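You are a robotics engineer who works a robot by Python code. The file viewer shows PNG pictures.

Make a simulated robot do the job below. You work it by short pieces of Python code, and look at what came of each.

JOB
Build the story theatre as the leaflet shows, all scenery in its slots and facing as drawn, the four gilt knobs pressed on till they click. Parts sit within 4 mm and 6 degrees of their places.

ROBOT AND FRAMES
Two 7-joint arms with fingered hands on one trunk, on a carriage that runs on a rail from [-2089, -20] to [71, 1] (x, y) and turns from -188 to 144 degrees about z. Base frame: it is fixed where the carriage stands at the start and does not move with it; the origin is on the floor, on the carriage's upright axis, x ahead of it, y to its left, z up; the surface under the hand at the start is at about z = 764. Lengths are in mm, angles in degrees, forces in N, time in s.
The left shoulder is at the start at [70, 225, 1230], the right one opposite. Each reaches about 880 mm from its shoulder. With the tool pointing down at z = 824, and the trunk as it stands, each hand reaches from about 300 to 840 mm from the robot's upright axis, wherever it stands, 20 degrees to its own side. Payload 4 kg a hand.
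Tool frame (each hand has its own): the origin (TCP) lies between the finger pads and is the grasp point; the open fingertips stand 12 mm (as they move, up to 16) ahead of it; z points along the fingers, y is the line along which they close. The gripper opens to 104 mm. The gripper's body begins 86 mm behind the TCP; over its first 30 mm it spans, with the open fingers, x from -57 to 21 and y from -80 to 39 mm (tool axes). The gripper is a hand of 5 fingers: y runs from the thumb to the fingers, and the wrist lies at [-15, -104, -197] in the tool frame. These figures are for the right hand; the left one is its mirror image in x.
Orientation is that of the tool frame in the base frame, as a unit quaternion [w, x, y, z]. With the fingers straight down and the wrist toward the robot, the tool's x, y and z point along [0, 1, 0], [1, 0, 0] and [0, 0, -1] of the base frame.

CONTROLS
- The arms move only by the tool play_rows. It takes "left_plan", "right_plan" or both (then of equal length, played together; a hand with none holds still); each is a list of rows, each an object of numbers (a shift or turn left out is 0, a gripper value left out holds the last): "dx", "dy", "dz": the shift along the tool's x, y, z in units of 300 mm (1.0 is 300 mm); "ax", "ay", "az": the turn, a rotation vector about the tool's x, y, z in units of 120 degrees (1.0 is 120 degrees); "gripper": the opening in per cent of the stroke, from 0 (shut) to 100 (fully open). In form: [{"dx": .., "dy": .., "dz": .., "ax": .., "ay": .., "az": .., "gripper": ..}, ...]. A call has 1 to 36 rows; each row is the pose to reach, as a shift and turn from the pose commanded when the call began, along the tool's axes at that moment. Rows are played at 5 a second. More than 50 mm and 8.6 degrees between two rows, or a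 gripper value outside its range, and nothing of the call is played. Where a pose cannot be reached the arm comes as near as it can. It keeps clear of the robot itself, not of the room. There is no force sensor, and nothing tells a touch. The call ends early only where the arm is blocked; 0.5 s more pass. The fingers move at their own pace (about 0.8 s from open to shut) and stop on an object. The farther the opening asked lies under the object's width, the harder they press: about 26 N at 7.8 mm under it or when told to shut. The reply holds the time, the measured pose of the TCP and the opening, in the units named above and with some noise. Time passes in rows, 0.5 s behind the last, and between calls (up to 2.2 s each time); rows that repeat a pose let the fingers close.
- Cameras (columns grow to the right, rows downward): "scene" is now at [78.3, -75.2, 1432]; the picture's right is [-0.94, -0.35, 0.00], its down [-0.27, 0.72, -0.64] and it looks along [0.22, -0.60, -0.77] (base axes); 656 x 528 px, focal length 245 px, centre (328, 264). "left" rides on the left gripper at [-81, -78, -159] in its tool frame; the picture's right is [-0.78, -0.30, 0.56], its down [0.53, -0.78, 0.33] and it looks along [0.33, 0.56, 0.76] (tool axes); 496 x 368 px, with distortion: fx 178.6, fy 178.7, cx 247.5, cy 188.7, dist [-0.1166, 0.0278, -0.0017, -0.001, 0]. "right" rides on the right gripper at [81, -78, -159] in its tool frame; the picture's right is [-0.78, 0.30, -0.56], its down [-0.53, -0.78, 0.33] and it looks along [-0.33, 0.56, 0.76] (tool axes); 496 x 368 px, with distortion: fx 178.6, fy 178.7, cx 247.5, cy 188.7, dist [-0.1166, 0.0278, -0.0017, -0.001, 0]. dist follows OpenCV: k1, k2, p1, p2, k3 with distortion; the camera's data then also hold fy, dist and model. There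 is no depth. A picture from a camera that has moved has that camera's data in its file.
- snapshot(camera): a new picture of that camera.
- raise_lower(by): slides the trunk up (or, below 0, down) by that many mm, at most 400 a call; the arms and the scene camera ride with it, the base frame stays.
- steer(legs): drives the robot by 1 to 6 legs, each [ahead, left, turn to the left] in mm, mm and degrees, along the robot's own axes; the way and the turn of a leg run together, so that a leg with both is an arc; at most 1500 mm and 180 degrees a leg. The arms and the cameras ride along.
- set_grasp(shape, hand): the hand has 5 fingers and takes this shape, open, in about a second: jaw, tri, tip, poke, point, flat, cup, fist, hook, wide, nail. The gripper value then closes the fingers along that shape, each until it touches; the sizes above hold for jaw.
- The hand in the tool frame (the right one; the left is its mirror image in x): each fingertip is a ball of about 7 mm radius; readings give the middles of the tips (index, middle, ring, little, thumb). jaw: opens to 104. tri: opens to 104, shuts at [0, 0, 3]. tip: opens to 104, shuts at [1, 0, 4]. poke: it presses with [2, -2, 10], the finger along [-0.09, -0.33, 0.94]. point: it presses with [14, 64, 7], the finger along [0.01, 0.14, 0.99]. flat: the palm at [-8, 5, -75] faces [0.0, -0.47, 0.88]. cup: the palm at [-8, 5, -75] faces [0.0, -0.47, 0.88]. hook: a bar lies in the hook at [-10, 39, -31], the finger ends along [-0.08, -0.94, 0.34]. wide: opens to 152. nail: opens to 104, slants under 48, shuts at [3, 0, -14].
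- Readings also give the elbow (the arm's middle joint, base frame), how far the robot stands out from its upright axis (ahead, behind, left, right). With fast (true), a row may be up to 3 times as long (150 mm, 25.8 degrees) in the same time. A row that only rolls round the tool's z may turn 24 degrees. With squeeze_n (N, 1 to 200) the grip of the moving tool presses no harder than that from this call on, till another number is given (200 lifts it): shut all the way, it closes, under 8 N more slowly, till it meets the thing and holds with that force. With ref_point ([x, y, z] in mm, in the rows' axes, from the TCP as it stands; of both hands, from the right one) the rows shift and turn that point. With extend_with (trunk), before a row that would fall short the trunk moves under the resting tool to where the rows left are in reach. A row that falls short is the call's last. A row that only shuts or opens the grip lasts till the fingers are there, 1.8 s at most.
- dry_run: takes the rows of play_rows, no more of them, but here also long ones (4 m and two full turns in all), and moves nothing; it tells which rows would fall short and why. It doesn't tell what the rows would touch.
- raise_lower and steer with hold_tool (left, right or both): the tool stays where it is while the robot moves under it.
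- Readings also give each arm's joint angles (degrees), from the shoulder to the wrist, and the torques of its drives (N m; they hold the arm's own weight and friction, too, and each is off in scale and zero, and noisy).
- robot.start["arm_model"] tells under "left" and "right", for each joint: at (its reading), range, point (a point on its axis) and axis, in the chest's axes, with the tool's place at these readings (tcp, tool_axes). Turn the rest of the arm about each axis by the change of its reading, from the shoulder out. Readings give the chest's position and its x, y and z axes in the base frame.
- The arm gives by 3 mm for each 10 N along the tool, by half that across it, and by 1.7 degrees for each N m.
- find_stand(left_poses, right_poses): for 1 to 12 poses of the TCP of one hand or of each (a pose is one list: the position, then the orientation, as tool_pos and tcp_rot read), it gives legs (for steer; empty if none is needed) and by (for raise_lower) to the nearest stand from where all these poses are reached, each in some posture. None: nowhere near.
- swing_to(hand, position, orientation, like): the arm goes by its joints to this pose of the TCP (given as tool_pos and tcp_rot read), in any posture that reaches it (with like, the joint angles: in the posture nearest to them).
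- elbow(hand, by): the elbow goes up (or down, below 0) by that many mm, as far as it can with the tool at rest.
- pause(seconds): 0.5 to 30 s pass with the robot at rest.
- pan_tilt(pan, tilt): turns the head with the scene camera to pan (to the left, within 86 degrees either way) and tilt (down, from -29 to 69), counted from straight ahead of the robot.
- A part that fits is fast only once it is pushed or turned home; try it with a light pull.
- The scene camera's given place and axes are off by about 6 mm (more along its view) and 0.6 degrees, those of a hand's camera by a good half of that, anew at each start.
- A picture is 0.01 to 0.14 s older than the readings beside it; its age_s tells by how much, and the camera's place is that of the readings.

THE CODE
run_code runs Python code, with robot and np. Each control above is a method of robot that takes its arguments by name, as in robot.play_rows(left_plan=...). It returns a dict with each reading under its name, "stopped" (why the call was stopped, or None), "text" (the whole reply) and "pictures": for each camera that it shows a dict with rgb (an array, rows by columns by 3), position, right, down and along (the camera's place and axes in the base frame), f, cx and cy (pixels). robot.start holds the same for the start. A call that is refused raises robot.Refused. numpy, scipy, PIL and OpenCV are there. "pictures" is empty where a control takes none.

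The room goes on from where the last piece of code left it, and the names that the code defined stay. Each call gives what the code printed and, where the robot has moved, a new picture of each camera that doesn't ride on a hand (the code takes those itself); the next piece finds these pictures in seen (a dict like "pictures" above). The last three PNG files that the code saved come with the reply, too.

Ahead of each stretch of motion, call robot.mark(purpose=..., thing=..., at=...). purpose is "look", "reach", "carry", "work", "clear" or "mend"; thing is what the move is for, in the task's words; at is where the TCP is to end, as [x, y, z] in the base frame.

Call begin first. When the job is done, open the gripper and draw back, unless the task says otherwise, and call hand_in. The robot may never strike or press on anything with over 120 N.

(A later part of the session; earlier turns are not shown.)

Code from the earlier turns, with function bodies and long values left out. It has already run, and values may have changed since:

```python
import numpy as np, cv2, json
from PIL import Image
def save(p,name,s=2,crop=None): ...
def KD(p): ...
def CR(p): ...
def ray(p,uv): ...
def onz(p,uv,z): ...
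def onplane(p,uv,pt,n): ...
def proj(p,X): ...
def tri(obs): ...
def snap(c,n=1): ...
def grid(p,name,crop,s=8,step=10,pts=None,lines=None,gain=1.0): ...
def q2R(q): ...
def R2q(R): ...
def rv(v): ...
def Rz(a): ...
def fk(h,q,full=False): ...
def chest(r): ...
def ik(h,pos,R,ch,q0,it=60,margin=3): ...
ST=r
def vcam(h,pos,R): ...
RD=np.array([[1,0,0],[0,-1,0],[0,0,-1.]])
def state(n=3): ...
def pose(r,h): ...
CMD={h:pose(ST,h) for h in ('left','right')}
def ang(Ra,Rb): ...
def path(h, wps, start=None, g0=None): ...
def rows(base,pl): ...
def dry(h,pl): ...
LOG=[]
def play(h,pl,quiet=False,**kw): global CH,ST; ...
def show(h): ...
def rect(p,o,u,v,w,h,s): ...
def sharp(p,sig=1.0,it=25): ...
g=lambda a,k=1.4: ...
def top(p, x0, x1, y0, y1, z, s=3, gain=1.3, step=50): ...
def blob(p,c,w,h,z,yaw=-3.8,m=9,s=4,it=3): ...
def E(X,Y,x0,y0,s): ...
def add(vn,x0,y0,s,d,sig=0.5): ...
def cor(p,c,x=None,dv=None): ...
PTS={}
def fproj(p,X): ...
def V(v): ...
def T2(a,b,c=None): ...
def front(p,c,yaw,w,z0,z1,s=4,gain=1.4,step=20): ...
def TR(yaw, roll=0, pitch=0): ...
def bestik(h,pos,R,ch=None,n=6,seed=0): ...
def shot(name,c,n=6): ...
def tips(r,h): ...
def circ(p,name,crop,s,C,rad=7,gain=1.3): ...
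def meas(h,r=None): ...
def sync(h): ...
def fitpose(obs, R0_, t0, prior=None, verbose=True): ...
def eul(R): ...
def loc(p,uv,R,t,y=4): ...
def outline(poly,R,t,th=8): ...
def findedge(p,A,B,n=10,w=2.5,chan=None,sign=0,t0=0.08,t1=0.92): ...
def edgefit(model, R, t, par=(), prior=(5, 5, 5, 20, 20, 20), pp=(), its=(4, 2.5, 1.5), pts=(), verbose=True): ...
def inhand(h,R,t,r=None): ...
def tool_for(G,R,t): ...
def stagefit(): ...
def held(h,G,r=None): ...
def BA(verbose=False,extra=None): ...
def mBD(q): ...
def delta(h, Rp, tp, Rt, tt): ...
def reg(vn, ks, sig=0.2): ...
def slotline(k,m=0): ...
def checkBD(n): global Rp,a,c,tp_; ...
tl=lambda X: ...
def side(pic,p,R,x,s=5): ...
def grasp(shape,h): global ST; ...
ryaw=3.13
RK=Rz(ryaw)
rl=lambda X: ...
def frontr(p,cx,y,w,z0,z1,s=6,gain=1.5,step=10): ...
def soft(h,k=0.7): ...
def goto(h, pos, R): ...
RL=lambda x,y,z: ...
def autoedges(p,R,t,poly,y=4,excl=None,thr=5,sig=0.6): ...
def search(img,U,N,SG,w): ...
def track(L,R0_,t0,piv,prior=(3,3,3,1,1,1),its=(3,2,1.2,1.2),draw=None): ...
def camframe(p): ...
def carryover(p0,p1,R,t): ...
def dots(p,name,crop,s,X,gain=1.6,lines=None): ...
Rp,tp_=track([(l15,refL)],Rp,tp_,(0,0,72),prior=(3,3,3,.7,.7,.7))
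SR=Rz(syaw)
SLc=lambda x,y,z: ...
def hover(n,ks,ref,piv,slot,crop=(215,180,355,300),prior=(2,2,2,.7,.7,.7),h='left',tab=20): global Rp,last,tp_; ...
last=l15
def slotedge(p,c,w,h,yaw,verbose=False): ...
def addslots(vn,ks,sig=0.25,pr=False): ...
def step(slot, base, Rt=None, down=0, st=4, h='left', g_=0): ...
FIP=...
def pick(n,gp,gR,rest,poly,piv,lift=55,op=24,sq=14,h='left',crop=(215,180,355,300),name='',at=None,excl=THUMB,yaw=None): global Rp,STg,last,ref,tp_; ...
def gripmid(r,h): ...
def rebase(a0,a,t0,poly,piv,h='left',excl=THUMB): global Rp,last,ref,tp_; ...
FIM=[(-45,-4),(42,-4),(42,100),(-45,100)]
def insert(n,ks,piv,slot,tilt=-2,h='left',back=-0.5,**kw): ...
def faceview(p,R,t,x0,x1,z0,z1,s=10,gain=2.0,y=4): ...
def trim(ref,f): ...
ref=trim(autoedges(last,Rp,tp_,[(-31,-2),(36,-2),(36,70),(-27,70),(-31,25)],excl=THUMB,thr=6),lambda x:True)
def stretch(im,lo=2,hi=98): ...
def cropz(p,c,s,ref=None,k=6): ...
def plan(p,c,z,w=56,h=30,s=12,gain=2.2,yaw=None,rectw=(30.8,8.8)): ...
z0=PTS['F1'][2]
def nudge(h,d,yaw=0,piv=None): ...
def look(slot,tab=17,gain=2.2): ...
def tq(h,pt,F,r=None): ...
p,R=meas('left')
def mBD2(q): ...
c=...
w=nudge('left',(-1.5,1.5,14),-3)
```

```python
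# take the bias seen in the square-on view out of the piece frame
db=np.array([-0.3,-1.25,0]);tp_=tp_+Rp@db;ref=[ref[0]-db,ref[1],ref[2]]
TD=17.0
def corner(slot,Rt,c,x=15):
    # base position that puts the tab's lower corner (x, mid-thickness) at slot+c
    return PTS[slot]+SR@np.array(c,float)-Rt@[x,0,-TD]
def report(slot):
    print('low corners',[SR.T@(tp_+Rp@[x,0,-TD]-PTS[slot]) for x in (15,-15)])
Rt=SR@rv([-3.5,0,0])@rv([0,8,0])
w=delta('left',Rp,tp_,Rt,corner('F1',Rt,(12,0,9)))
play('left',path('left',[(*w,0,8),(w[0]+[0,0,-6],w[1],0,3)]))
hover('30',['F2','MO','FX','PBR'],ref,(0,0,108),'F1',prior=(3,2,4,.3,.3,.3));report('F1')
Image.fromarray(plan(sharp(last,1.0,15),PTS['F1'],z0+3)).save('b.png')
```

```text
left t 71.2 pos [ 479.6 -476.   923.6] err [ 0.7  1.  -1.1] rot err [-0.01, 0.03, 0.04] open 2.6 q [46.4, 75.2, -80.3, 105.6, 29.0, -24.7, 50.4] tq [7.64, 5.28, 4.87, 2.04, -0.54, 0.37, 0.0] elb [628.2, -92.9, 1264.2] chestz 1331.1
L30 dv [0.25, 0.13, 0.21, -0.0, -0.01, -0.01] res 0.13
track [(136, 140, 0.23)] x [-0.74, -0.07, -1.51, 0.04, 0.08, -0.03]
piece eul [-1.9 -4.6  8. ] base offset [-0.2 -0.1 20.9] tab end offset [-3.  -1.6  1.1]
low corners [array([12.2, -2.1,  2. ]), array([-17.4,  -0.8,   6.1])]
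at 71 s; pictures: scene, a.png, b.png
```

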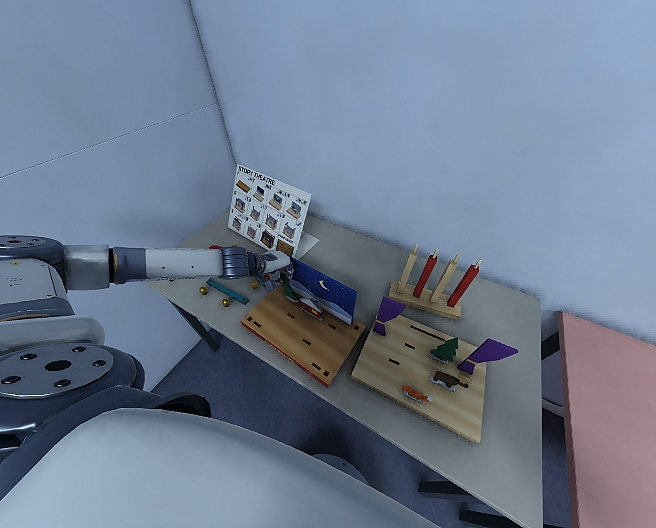

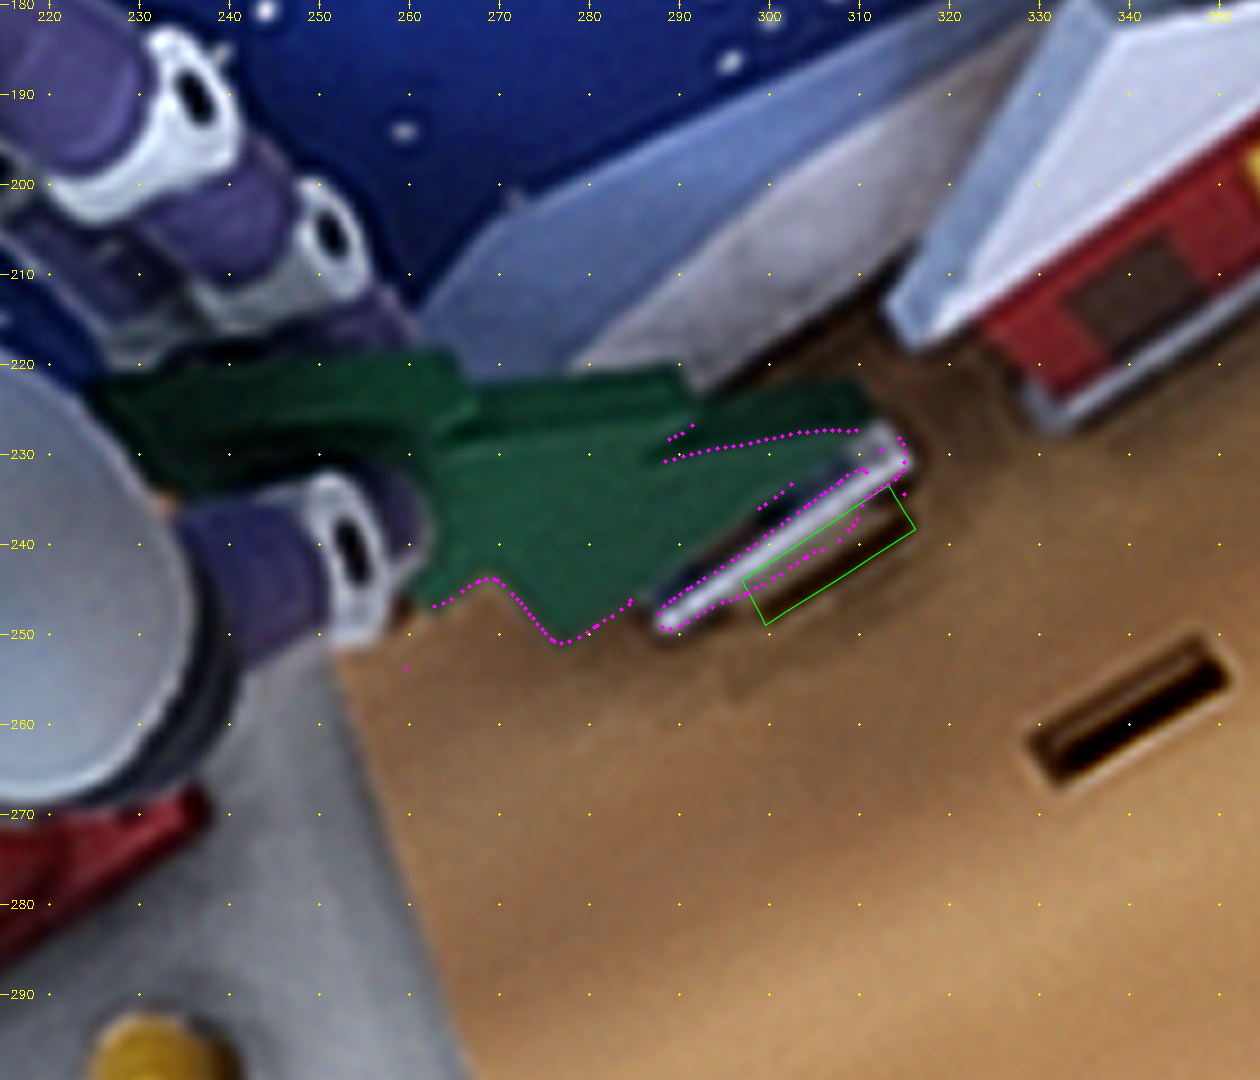

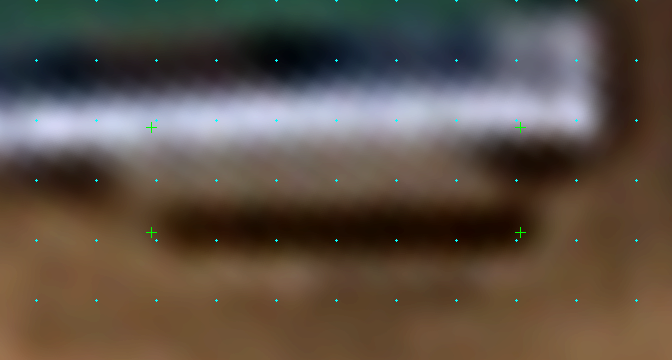

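```python
Rt=SR@rv([-4.3,0,0])@rv([0,8,0])
w=delta('left',Rp,tp_,Rt,corner('F1',Rt,(11.7,-0.1,0.8)))
play('left',path('left',[(*w,0,8)]))
hover('31',['F2','MO','FX','PBR'],ref,(0,0,108),'F1',prior=(3,2,4,.3,.3,.3));report('F1')
Image.fromarray(plan(sharp(last,1.0,15),PTS['F1'],z0+1)).save('b.png')
```

```text
left t 71.8 pos [ 479.3 -474.8  925.6] err [1.1 0.9 2.1] rot err [0.09, 0.25, 0.15] open 2.1 q [45.6, 75.0, -79.3, 106.2, 27.6, -26.7, 53.2] tq [7.83, 5.12, 4.89, 2.64, -0.53, 0.37, 0.03] elb [629.0, -94.4, 1260.3] chestz 1331.1
L31 dv [-0.14, -0.26, -0.43, -0.02, 0.0, -0.02] res 0.17
track [(138, 140, 0.19)] x [0.05, 0.03, -0.15, 0.01, -0.06, 0.03]
piece eul [ 0.1 -4.1  8.3] base offset [-0.5  1.  22.1] tab end offset [-3.4 -0.4  2.4]
low corners [array([11.9, -0.3,  3.2]), array([-17.8,  -0.1,   7.5])]
at 72 s; pictures: scene, a.png, b.png
```

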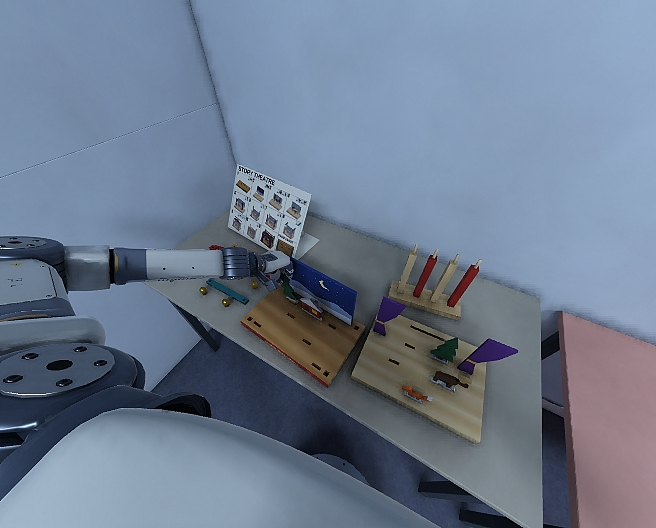

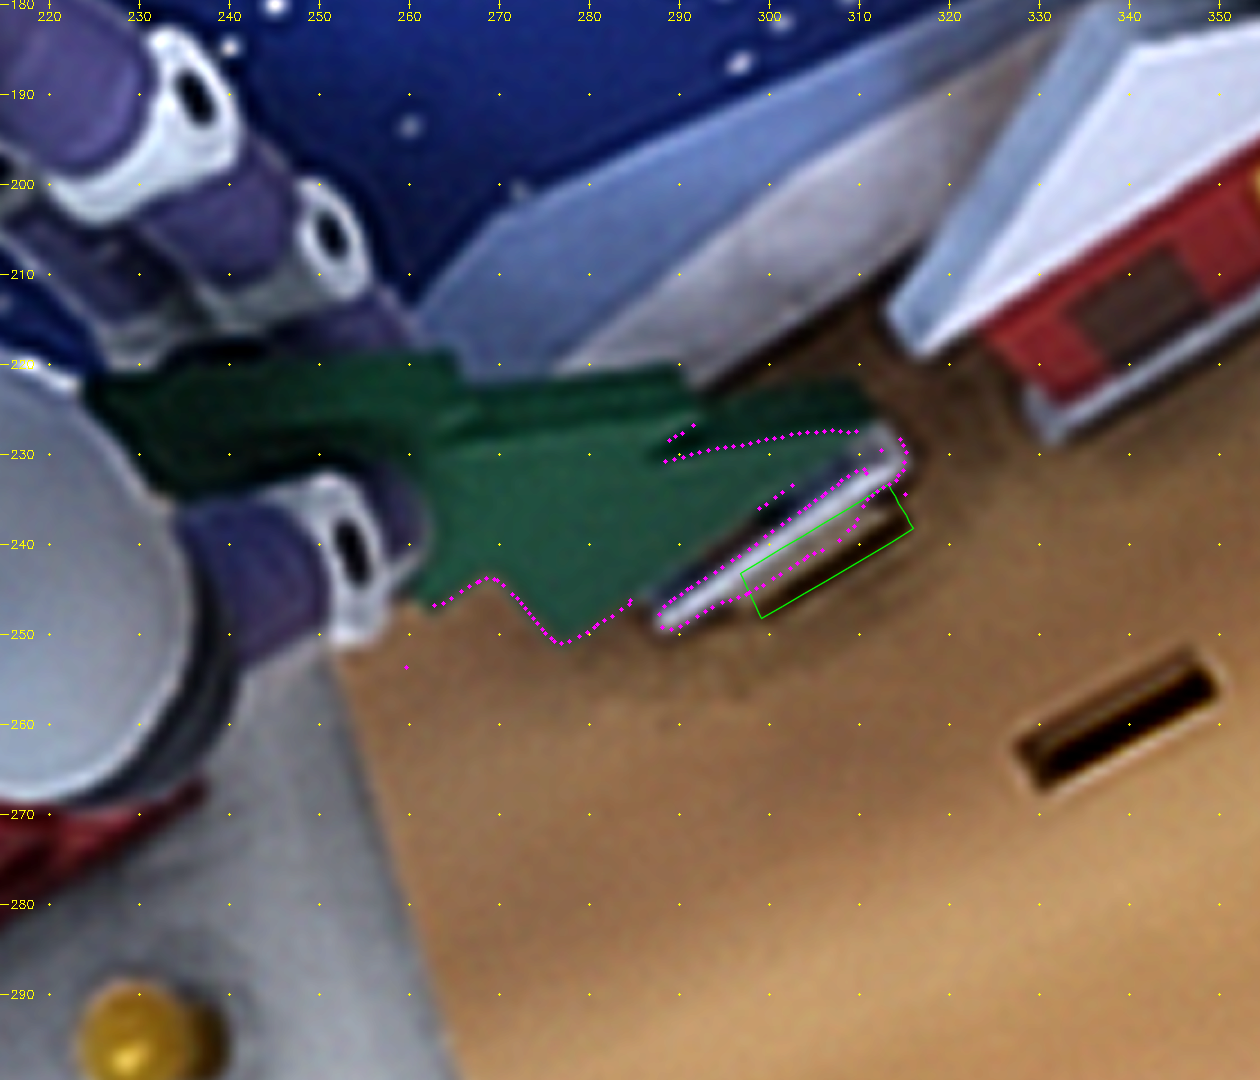

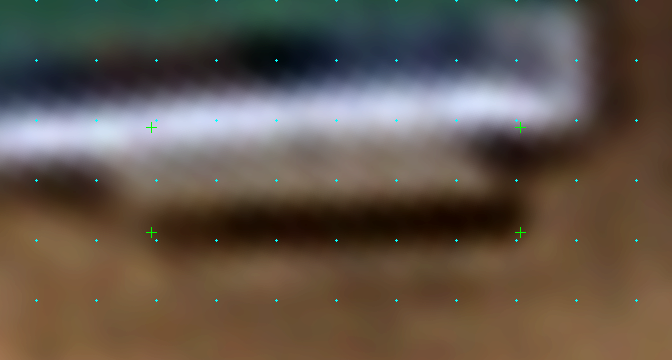

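```python
def plan2(p,slot,z,R,t,gain=2.4,s=16,w=70,h=34,tw=15):
    im=plan(p,PTS[slot],z,w=w,h=h,s=s,gain=gain);c=np.array([*PTS[slot][:2],z]);o=np.array(p['position'])
    def f(X):
        X=o+(X-o)*(z-o[2])/(X[2]-o[2]);l=SR.T@(X-c);return (int((w/2-l[0])*s),int((h/2+l[1])*s))
    for x,zz in [(tw,0),(tw,-TD),(-tw,-TD),(-tw,0),(23,0),(-23,0),(23,10),(-23,10)]: cv2.circle(im,f(R@[x,4,zz]+t),3,(255,0,255),-1)
    return im
Image.fromarray(np.vstack([plan2(sharp(last,1.0,15),'F1',z0,Rp,tp_),plan2(last,'F1',z0,Rp,tp_)])).save('b.png')
```

```text
at 72 s; pictures: b.png
```

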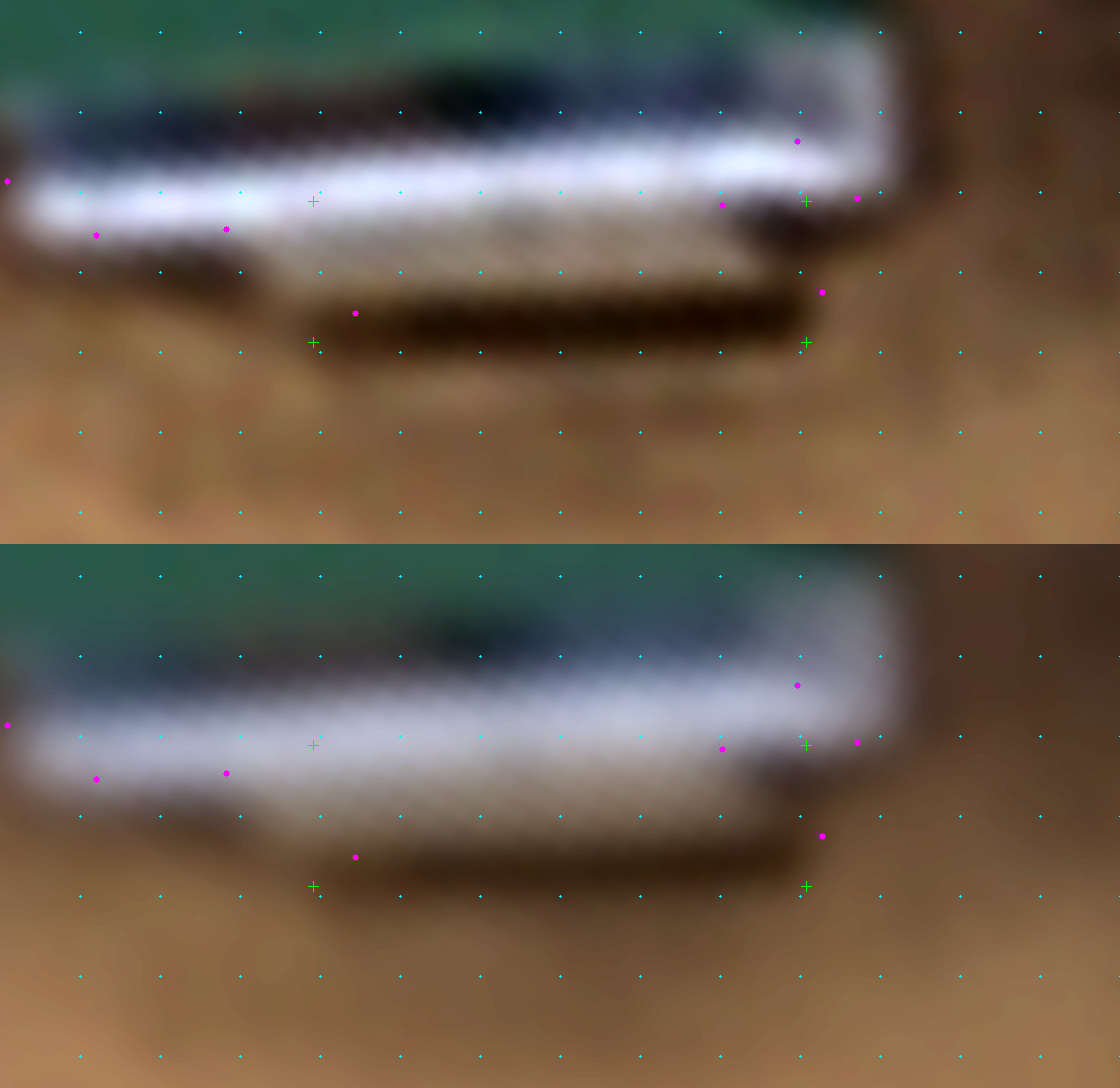

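```python
db=np.array([1.0,0,0]);tp_=tp_+Rp@db;ref=[ref[0]-db,ref[1],ref[2]]
robot.mark(purpose="carry",thing="left fir",at=(PTS['F1']+[0,3,112]).tolist())
w=nudge('left',(0,0.2,-6))
play('left',path('left',[(*w,0,2)]))
hover('32',['F2','MO','FX','PBR'],ref,(0,0,108),'F1',prior=(3,2,4,.3,.3,.3));report('F1')
Image.fromarray(plan2(sharp(last,1.0,15),'F1',z0,Rp,tp_)).save('b.png')
```

```text
left t 72.9 pos [ 478.6 -474.7  916.2] err [ 0.3  0.8 -1.3] rot err [0.1, 0.48, 0.13] open 1.7 q [44.6, 74.4, -79.1, 105.3, 26.3, -26.2, 54.0] tq [7.91, 5.5, 4.84, 2.29, -0.58, 0.44, 0.06] elb [622.2, -94.7, 1254.1] chestz 1331.1
L32 dv [-0.04, 0.84, -0.42, 0.08, -0.0, -0.04] res 0.12
track [(139, 140, 0.28)] x [-0.65, -0.42, -2.46, 0.02, -0.02, 0.04]
piece eul [-2.4 -4.6  7.8] base offset [ 0.8  1.  14.2] tab end offset [-2.  -0.5 -5.6]
low corners [array([13.2, -1.1, -4.6]), array([-16.4,   0.5,  -0.6])]
at 73 s; pictures: scene, a.png, b.png
```

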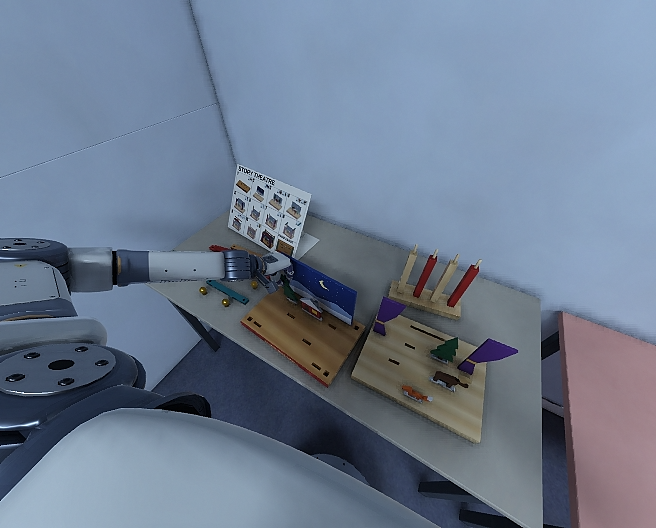

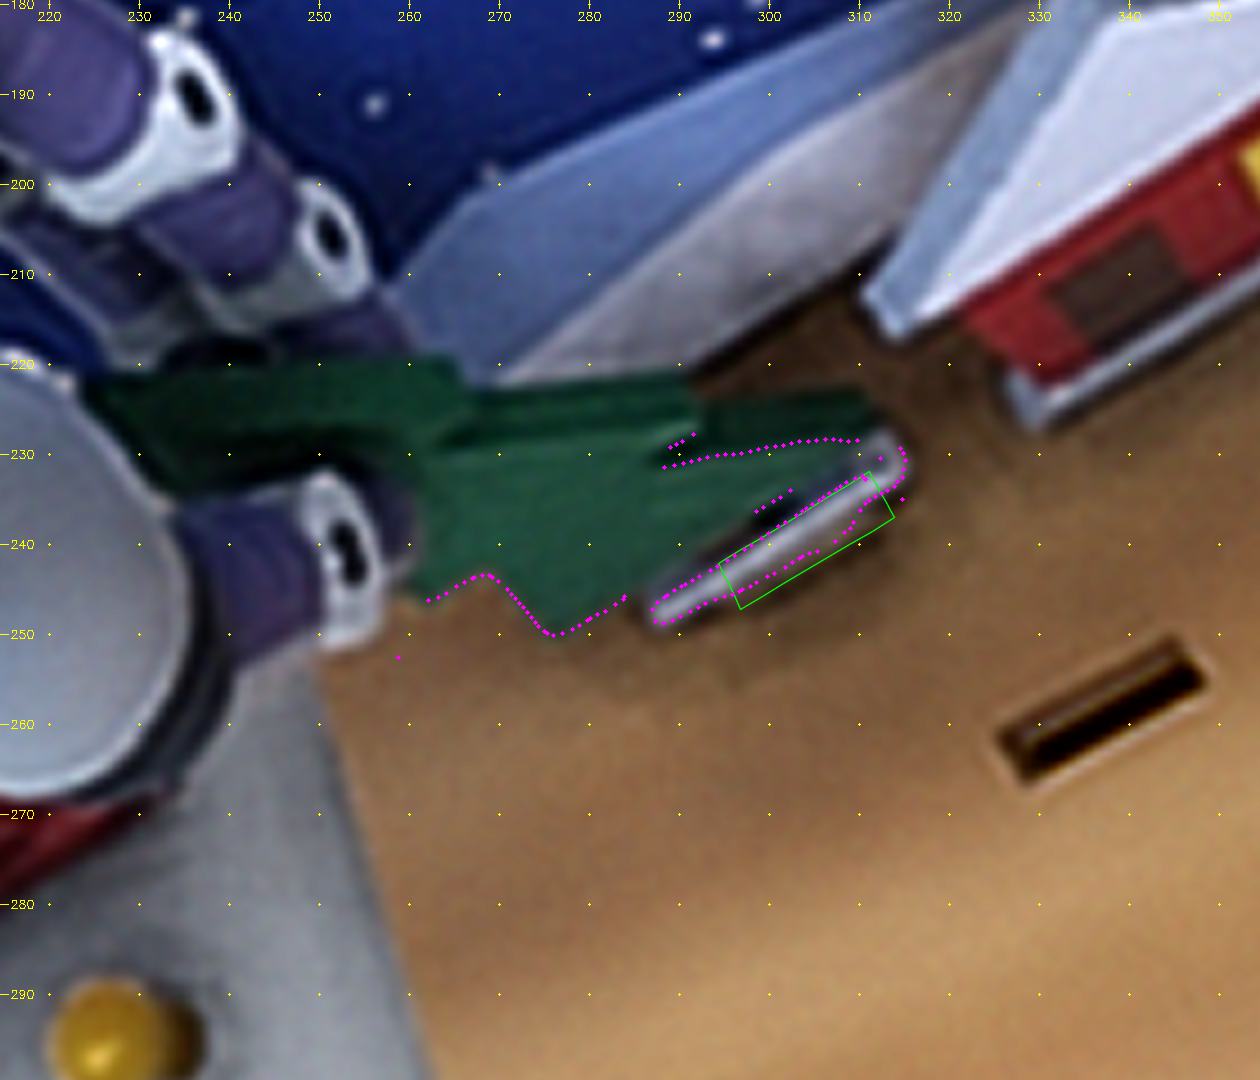

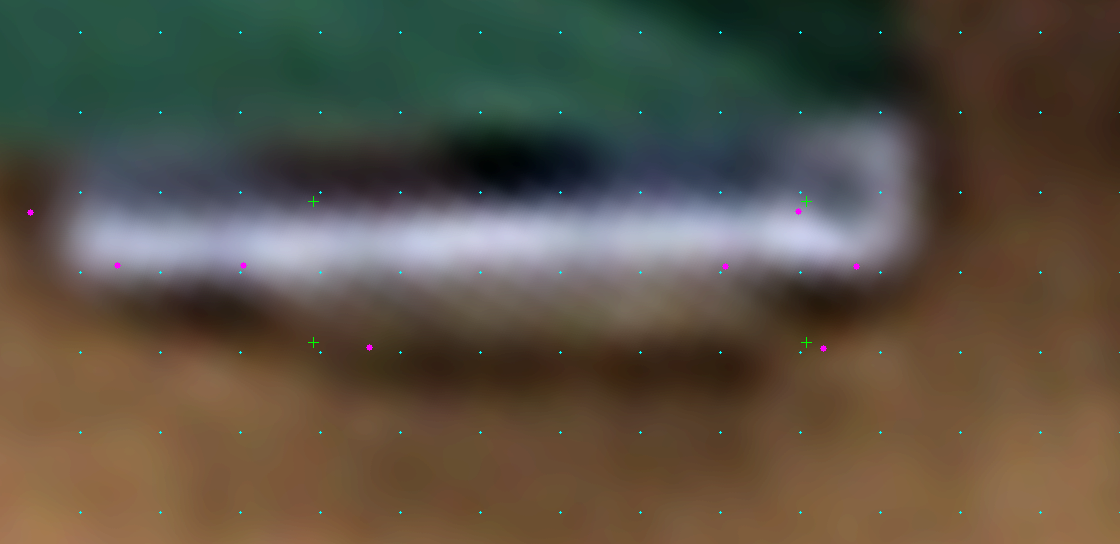

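```python
w1=delta('left',Rp,tp_,SR@rv([-4,0,0])@rv([0,4,0]),PTS['F1']+SR@[0.9,0.9,13.3])
w2=delta('left',Rp,tp_,SR@rv([-3.3,0,0])@rv([0,0.5,0]),PTS['F1']+SR@[0.2,0.6,10])
play('left',path('left',[(*w1,0,5),(*w2,0,5)]))
hover('33',['F2','MO','FX','PBR'],ref,(0,0,108),'F1',prior=(3,2,4,.3,.3,.3));report('F1')
```

```text
left t 74.1 pos [ 464.4 -477.   914.7] err [ 1.2 -0.2  0.6] rot err [-0.08, 0.28, -0.22] open 1.7 q [43.1, 70.4, -77.2, 109.2, 17.1, -40.3, 58.5] tq [8.24, 5.61, 4.79, 3.23, -0.84, 0.17, 0.02] elb [616.4, -108.8, 1239.1] chestz 1331.1
L33 dv [-0.4, 0.17, -0.4, 0.02, 0.04, -0.11] res 0.19
track [(138, 140, 0.32)] x [0.4, 0.64, -0.55, 0.1, 0.07, -0.01]
piece eul [-0.9 -3.   1. ] base offset [-0.5  0.4 11.1] tab end offset [-0.9 -0.7 -8.9]
low corners [array([14.2, -0.8, -6.1]), array([-15.8,  -0.3,  -5.6])]
at 74 s; pictures: scene, a.png
```

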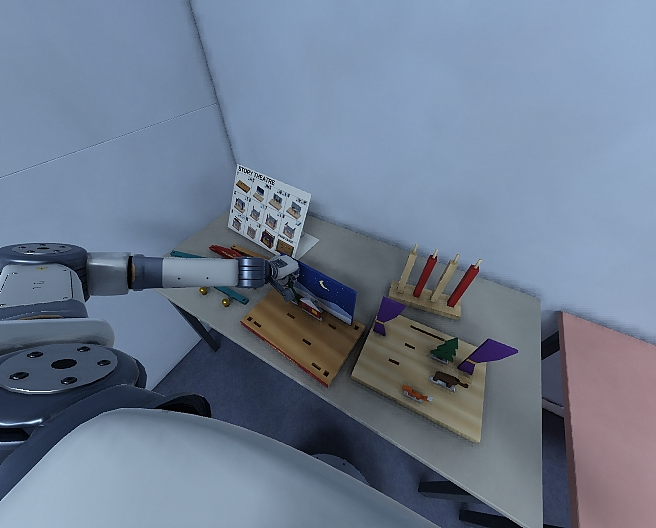

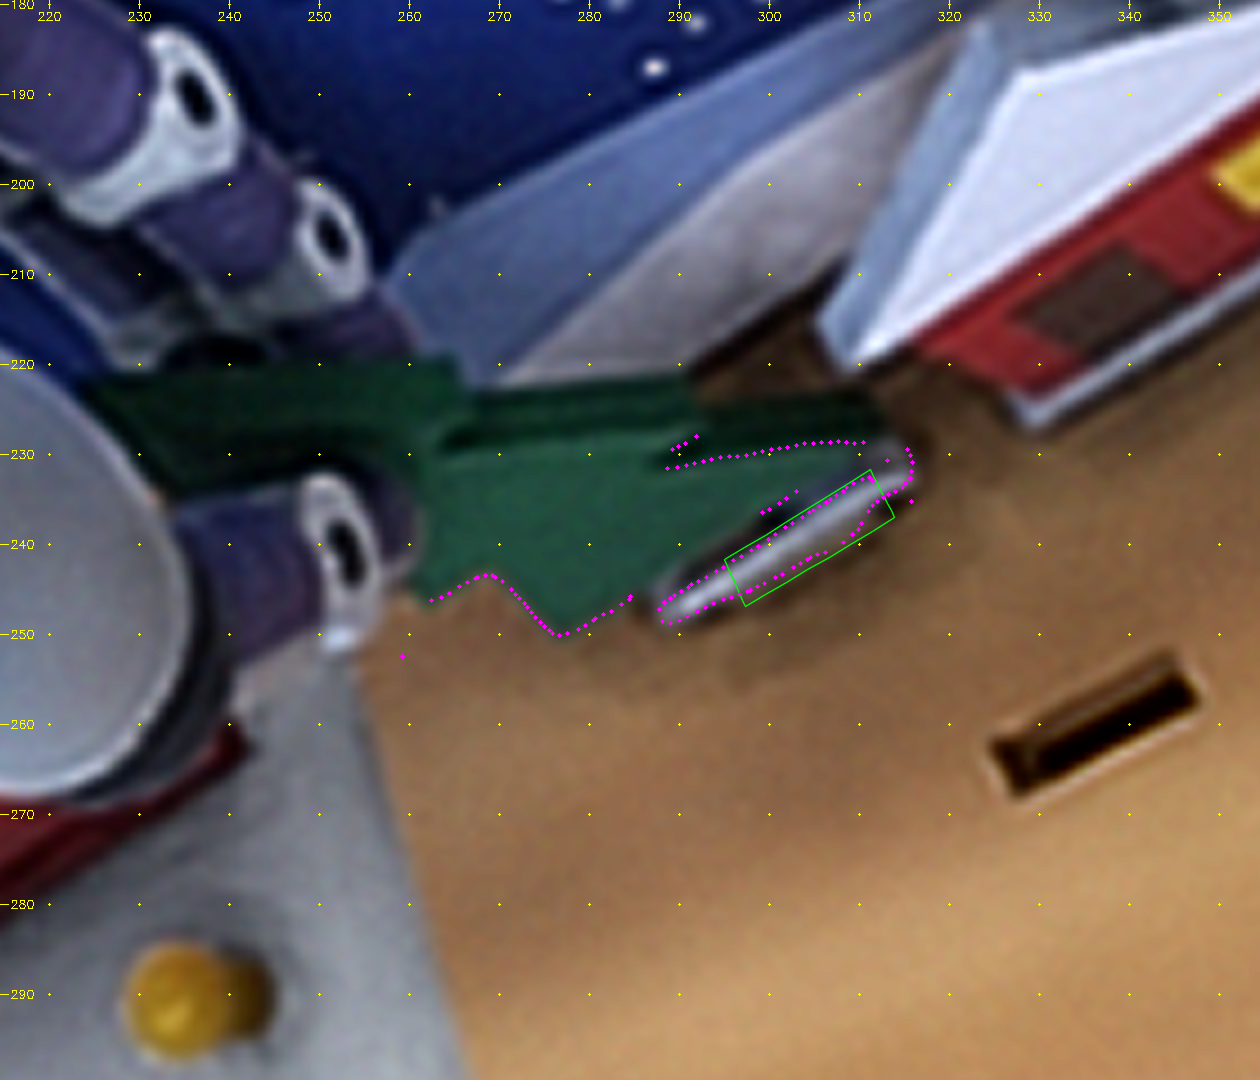

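```python
w=nudge('left',(-0.7,-1.0,-12))
play('left',path('left',[(*w,0,4)]))
hover('34',['F2','MO','FX','PBR'],ref,(0,0,108),'F1',prior=(3,2,4,.3,.3,.3));report('F1')
```

```text
left t 75.2 pos [ 461.3 -477.4  904.2] err [-1.2  0.4  2.1] rot err [-0.32, 0.06, -0.23] open 1.7 q [41.8, 69.2, -77.1, 107.7, 15.2, -39.7, 59.6] tq [6.16, 5.09, 3.49, 2.27, -0.36, 0.26, 0.04] elb [615.5, -111.0, 1230.9] chestz 1331.2
L34 dv [0.59, 0.57, 0.33, 0.03, -0.03, -0.1] res 0.18
track [(136, 140, 0.48)] x [0.42, -0.98, -0.13, 0.08, -0.0, 0.03]
piece eul [-1.  -2.8  0.1] base offset [-0.3 -0.2 -0.1] tab end offset [ -0.3  -1.2 -20. ]
low corners [array([ 14.7,  -1.3, -17. ]), array([-15.3,  -0.7, -17. ])]
at 75 s; pictures: scene, a.png
```

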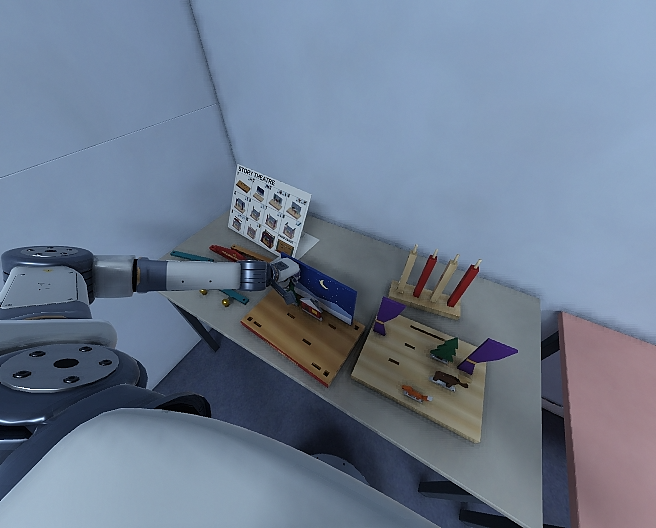

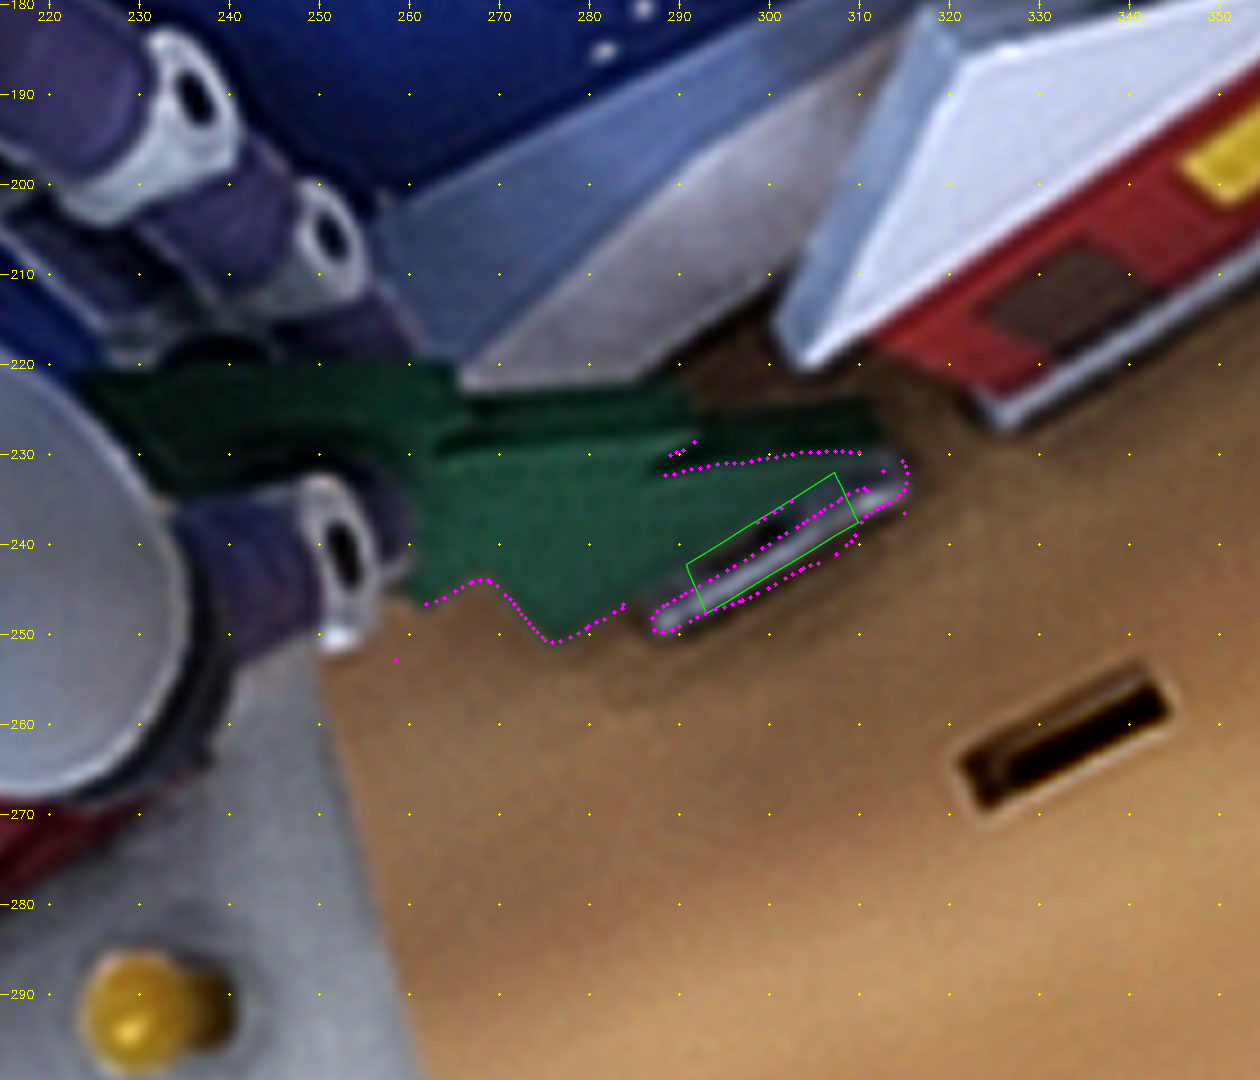

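```python
robot.mark(purpose="clear",thing="left fir",at=[455,-460,965])
p,R=CMD['left']
play('left',path('left',[(None,None,15),(p+[0,0,3],R,15),(p+SR@[0,1.5,42],R,15,14),(p+SR@[-10,22,58],R,22,25)]),quiet=True);soft('left')
gp=RL(-44.5,66.5,109);gR=TR(ryaw,0,4)
robot.mark(purpose="reach",thing="second fir",at=gp.tolist())
pl=path('left',[((300,-435,965),TR(0,4,4),30),((60,-450,965),gR,30),(gp+[6,35,62],None,30,40),(gp+[0,3,54],None,30,25),(gp+[0,0,40],None,30,15)])
print(dry('left',pl));play('left',pl)
a=shot('L35','left');c=shot('S35','scene')
grid(sharp(a),'a.png',(200,150,380,300),7,gain=1.5,lines=outline(FIP,RK,RL(-44.5,68,0))[:1]);grid(c,'c.png',(255,235,365,335),9,gain=1.6)
```

```text
every row is in reach
left fingertips at the last pose, as now bent (base frame): [[-45.0, -563.0, 934.0], [-28.0, -562.0, 934.0], [-13.0, -531.0, 992.0], [-2.0, -529.0, 998.0], [-38.0, -525.0, 933.0]]
left t 81.5 pos [ -36.7 -543.6  938.9] err [-0.8 -1.   0.9] rot err [0.22, 0.01, 0.31] open 29.5 q [56.6, -4.6, -86.3, 78.1, 15.6, -82.6, 82.9] tq [12.35, -3.46, 3.95, 4.06, -1.19, 0.06, 0.04] elb [276.2, -333.7, 1146.4] chestz 1330.0
at 82 s; pictures: scene, a.png, c.png
```

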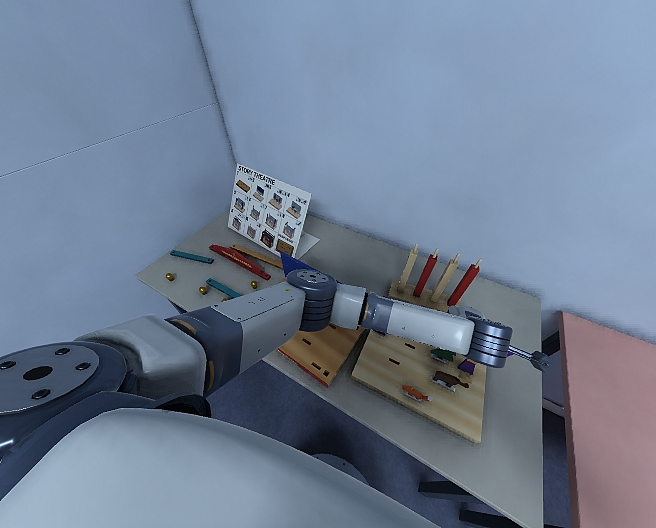

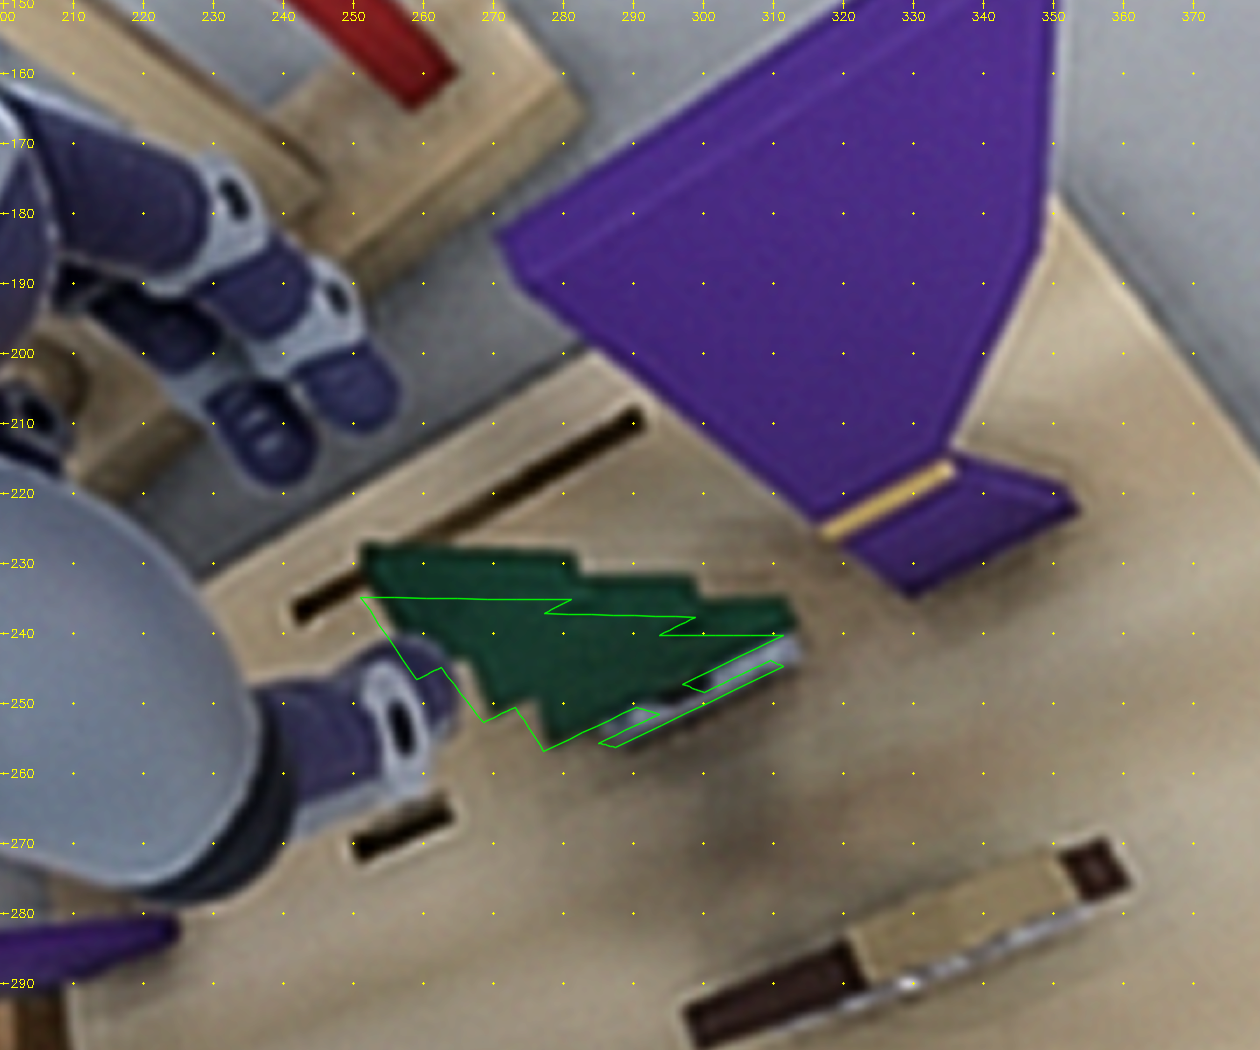

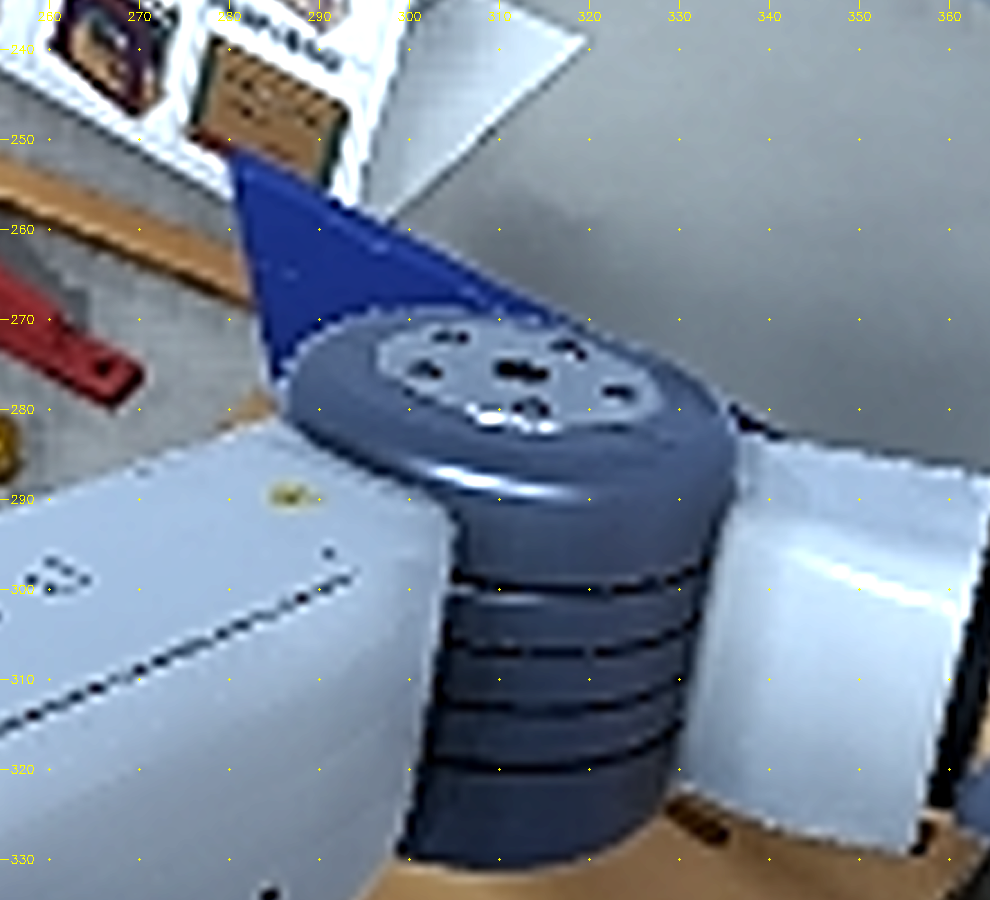

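```python
def mFIR(q,p=None):
    p=p or a;K=dict(n=5,t0=.2,t1=.8)
    return [(p,(31,4,24),(17,4,63),K),(p,(25,4,63),(11,4,102),K),(p,(-31,-4,24),(-17,-4,63),K),(p,(-25,-4,63),(-11,-4,102),K),(p,(31,4,24),(20,4,24),dict(n=3,t0=.3,t1=.7)),(p,(-31,4,24),(-10,4,24),K)]
R_,t_,_=edgefit(mFIR,RK,RL(-46,68,0),prior=(.5,.3,1,3,2,.2),its=(2.5,1.5,1.5));print(rl(t_))
a19=V('L19');R_1,t_1,_=edgefit(lambda q:mFIR(q,a19),RK,RL(44.5,68,0),prior=(.5,.3,1,3,2,.2),its=(2.5,1.5,1.5));print(rl(t_1))
x2=rl(t_)[0]-(rl(t_1)[0]-44.5);y2=rl(t_)[1]-(rl(t_1)[1]-67.8);print(x2,y2)
gp=RL(x2,y2-1.5,109)
pick('36',gp,gR,RL(x2,y2,0),FIM,(0,0,105),name='second fir',at=PTS['F2']+[0,0,109],sq=20,lift=58)
```

```text
edges [(5, 0.07, 0.28), (5, -0.13, 0.39), (4, 0.19, 0.1), (5, 0.09, 0.18), (3, -0.02, 0.12), (5, -0.17, 0.03)]
eul(yaw,x,y) [4.05, -1.01, -1.11] t [ -38.  -541.2  789. ] par [] sd [0.38, 0.62, 0.47, 0.59, 0.29, 0.2]
[-46.6  68.   -0. ]
edges [(5, -0.06, 0.44), (5, -0.26, 0.47), (4, 0.41, 0.09), (5, 0.05, 0.2), (3, -0.08, 0.07), (5, -0.33, 0.05)]
eul(yaw,x,y) [3.15, -0.88, -0.28] t [  51.7 -536.4  788.9] par [] sd [0.43, 0.48, 0.43, 0.5, 0.33, 0.22]
[43.3 67.9 -0.1]
-45.37052898466191 67.85468456175474
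left t 82.6 pos [ -36.3 -541.9  896.7] err [-0.4 -0.  -0.4] rot err [0.25, -0.0, 0.19] open 22.2 q [53.1, -5.0, -88.1, 73.4, 12.4, -77.3, 83.7] tq [12.68, -4.23, 3.65, 4.61, -1.07, 0.05, 0.03] elb [272.4, -321.9, 1129.3] chestz 1330.0
left t 84.4 pos [ -36.1 -542.   896.7] err [-0.2 -0.1 -0.4] rot err [0.25, -0.0, 0.19] open 1.6 q [53.1, -5.0, -88.1, 73.4, 12.4, -77.4, 83.8] tq [12.8, -4.76, 3.87, 4.25, -1.09, 0.05, 0.0] elb [272.4, -321.9, 1129.3] chestz 1330.0
[[-10.0, 8.4, 3.9], [7.3, 7.1, 2.6], [25.1, -7.4, -62.6], [36.5, -7.5, -67.1], [-0.3, -9.1, 3.6]]
left t 86.0 pos [ -37.1 -543.9  953.5] err [-1.2 -2.  -1.6] rot err [0.25, 0.23, 0.29] open 1.2 q [57.2, -4.2, -85.0, 79.9, 16.1, -83.9, 81.6] tq [13.4, -3.52, 4.45, 4.32, -1.0, 0.03, -0.03] elb [279.9, -333.7, 1148.6] chestz 1330.0
[[-9.9, 6.9, 3.7], [7.8, 9.4, 3.4], [24.5, -4.2, -65.3], [37.0, -6.3, -71.2], [-0.3, -9.1, 3.6]]
rack slot (array([-47.8,  67.9,   0. ]), np.float64(31.4), np.float64(8.0))
rest [-47.8  67.9   0. ]
track [(150, 172, 0.56)] x [1.09, 0.91, -2.88, -0.05, -0.67, 0.14]
eul [-3.   1.2  1.1] [-52.9  68.4  58.9]
at 86 s; pictures: scene, b.png, a.png
```

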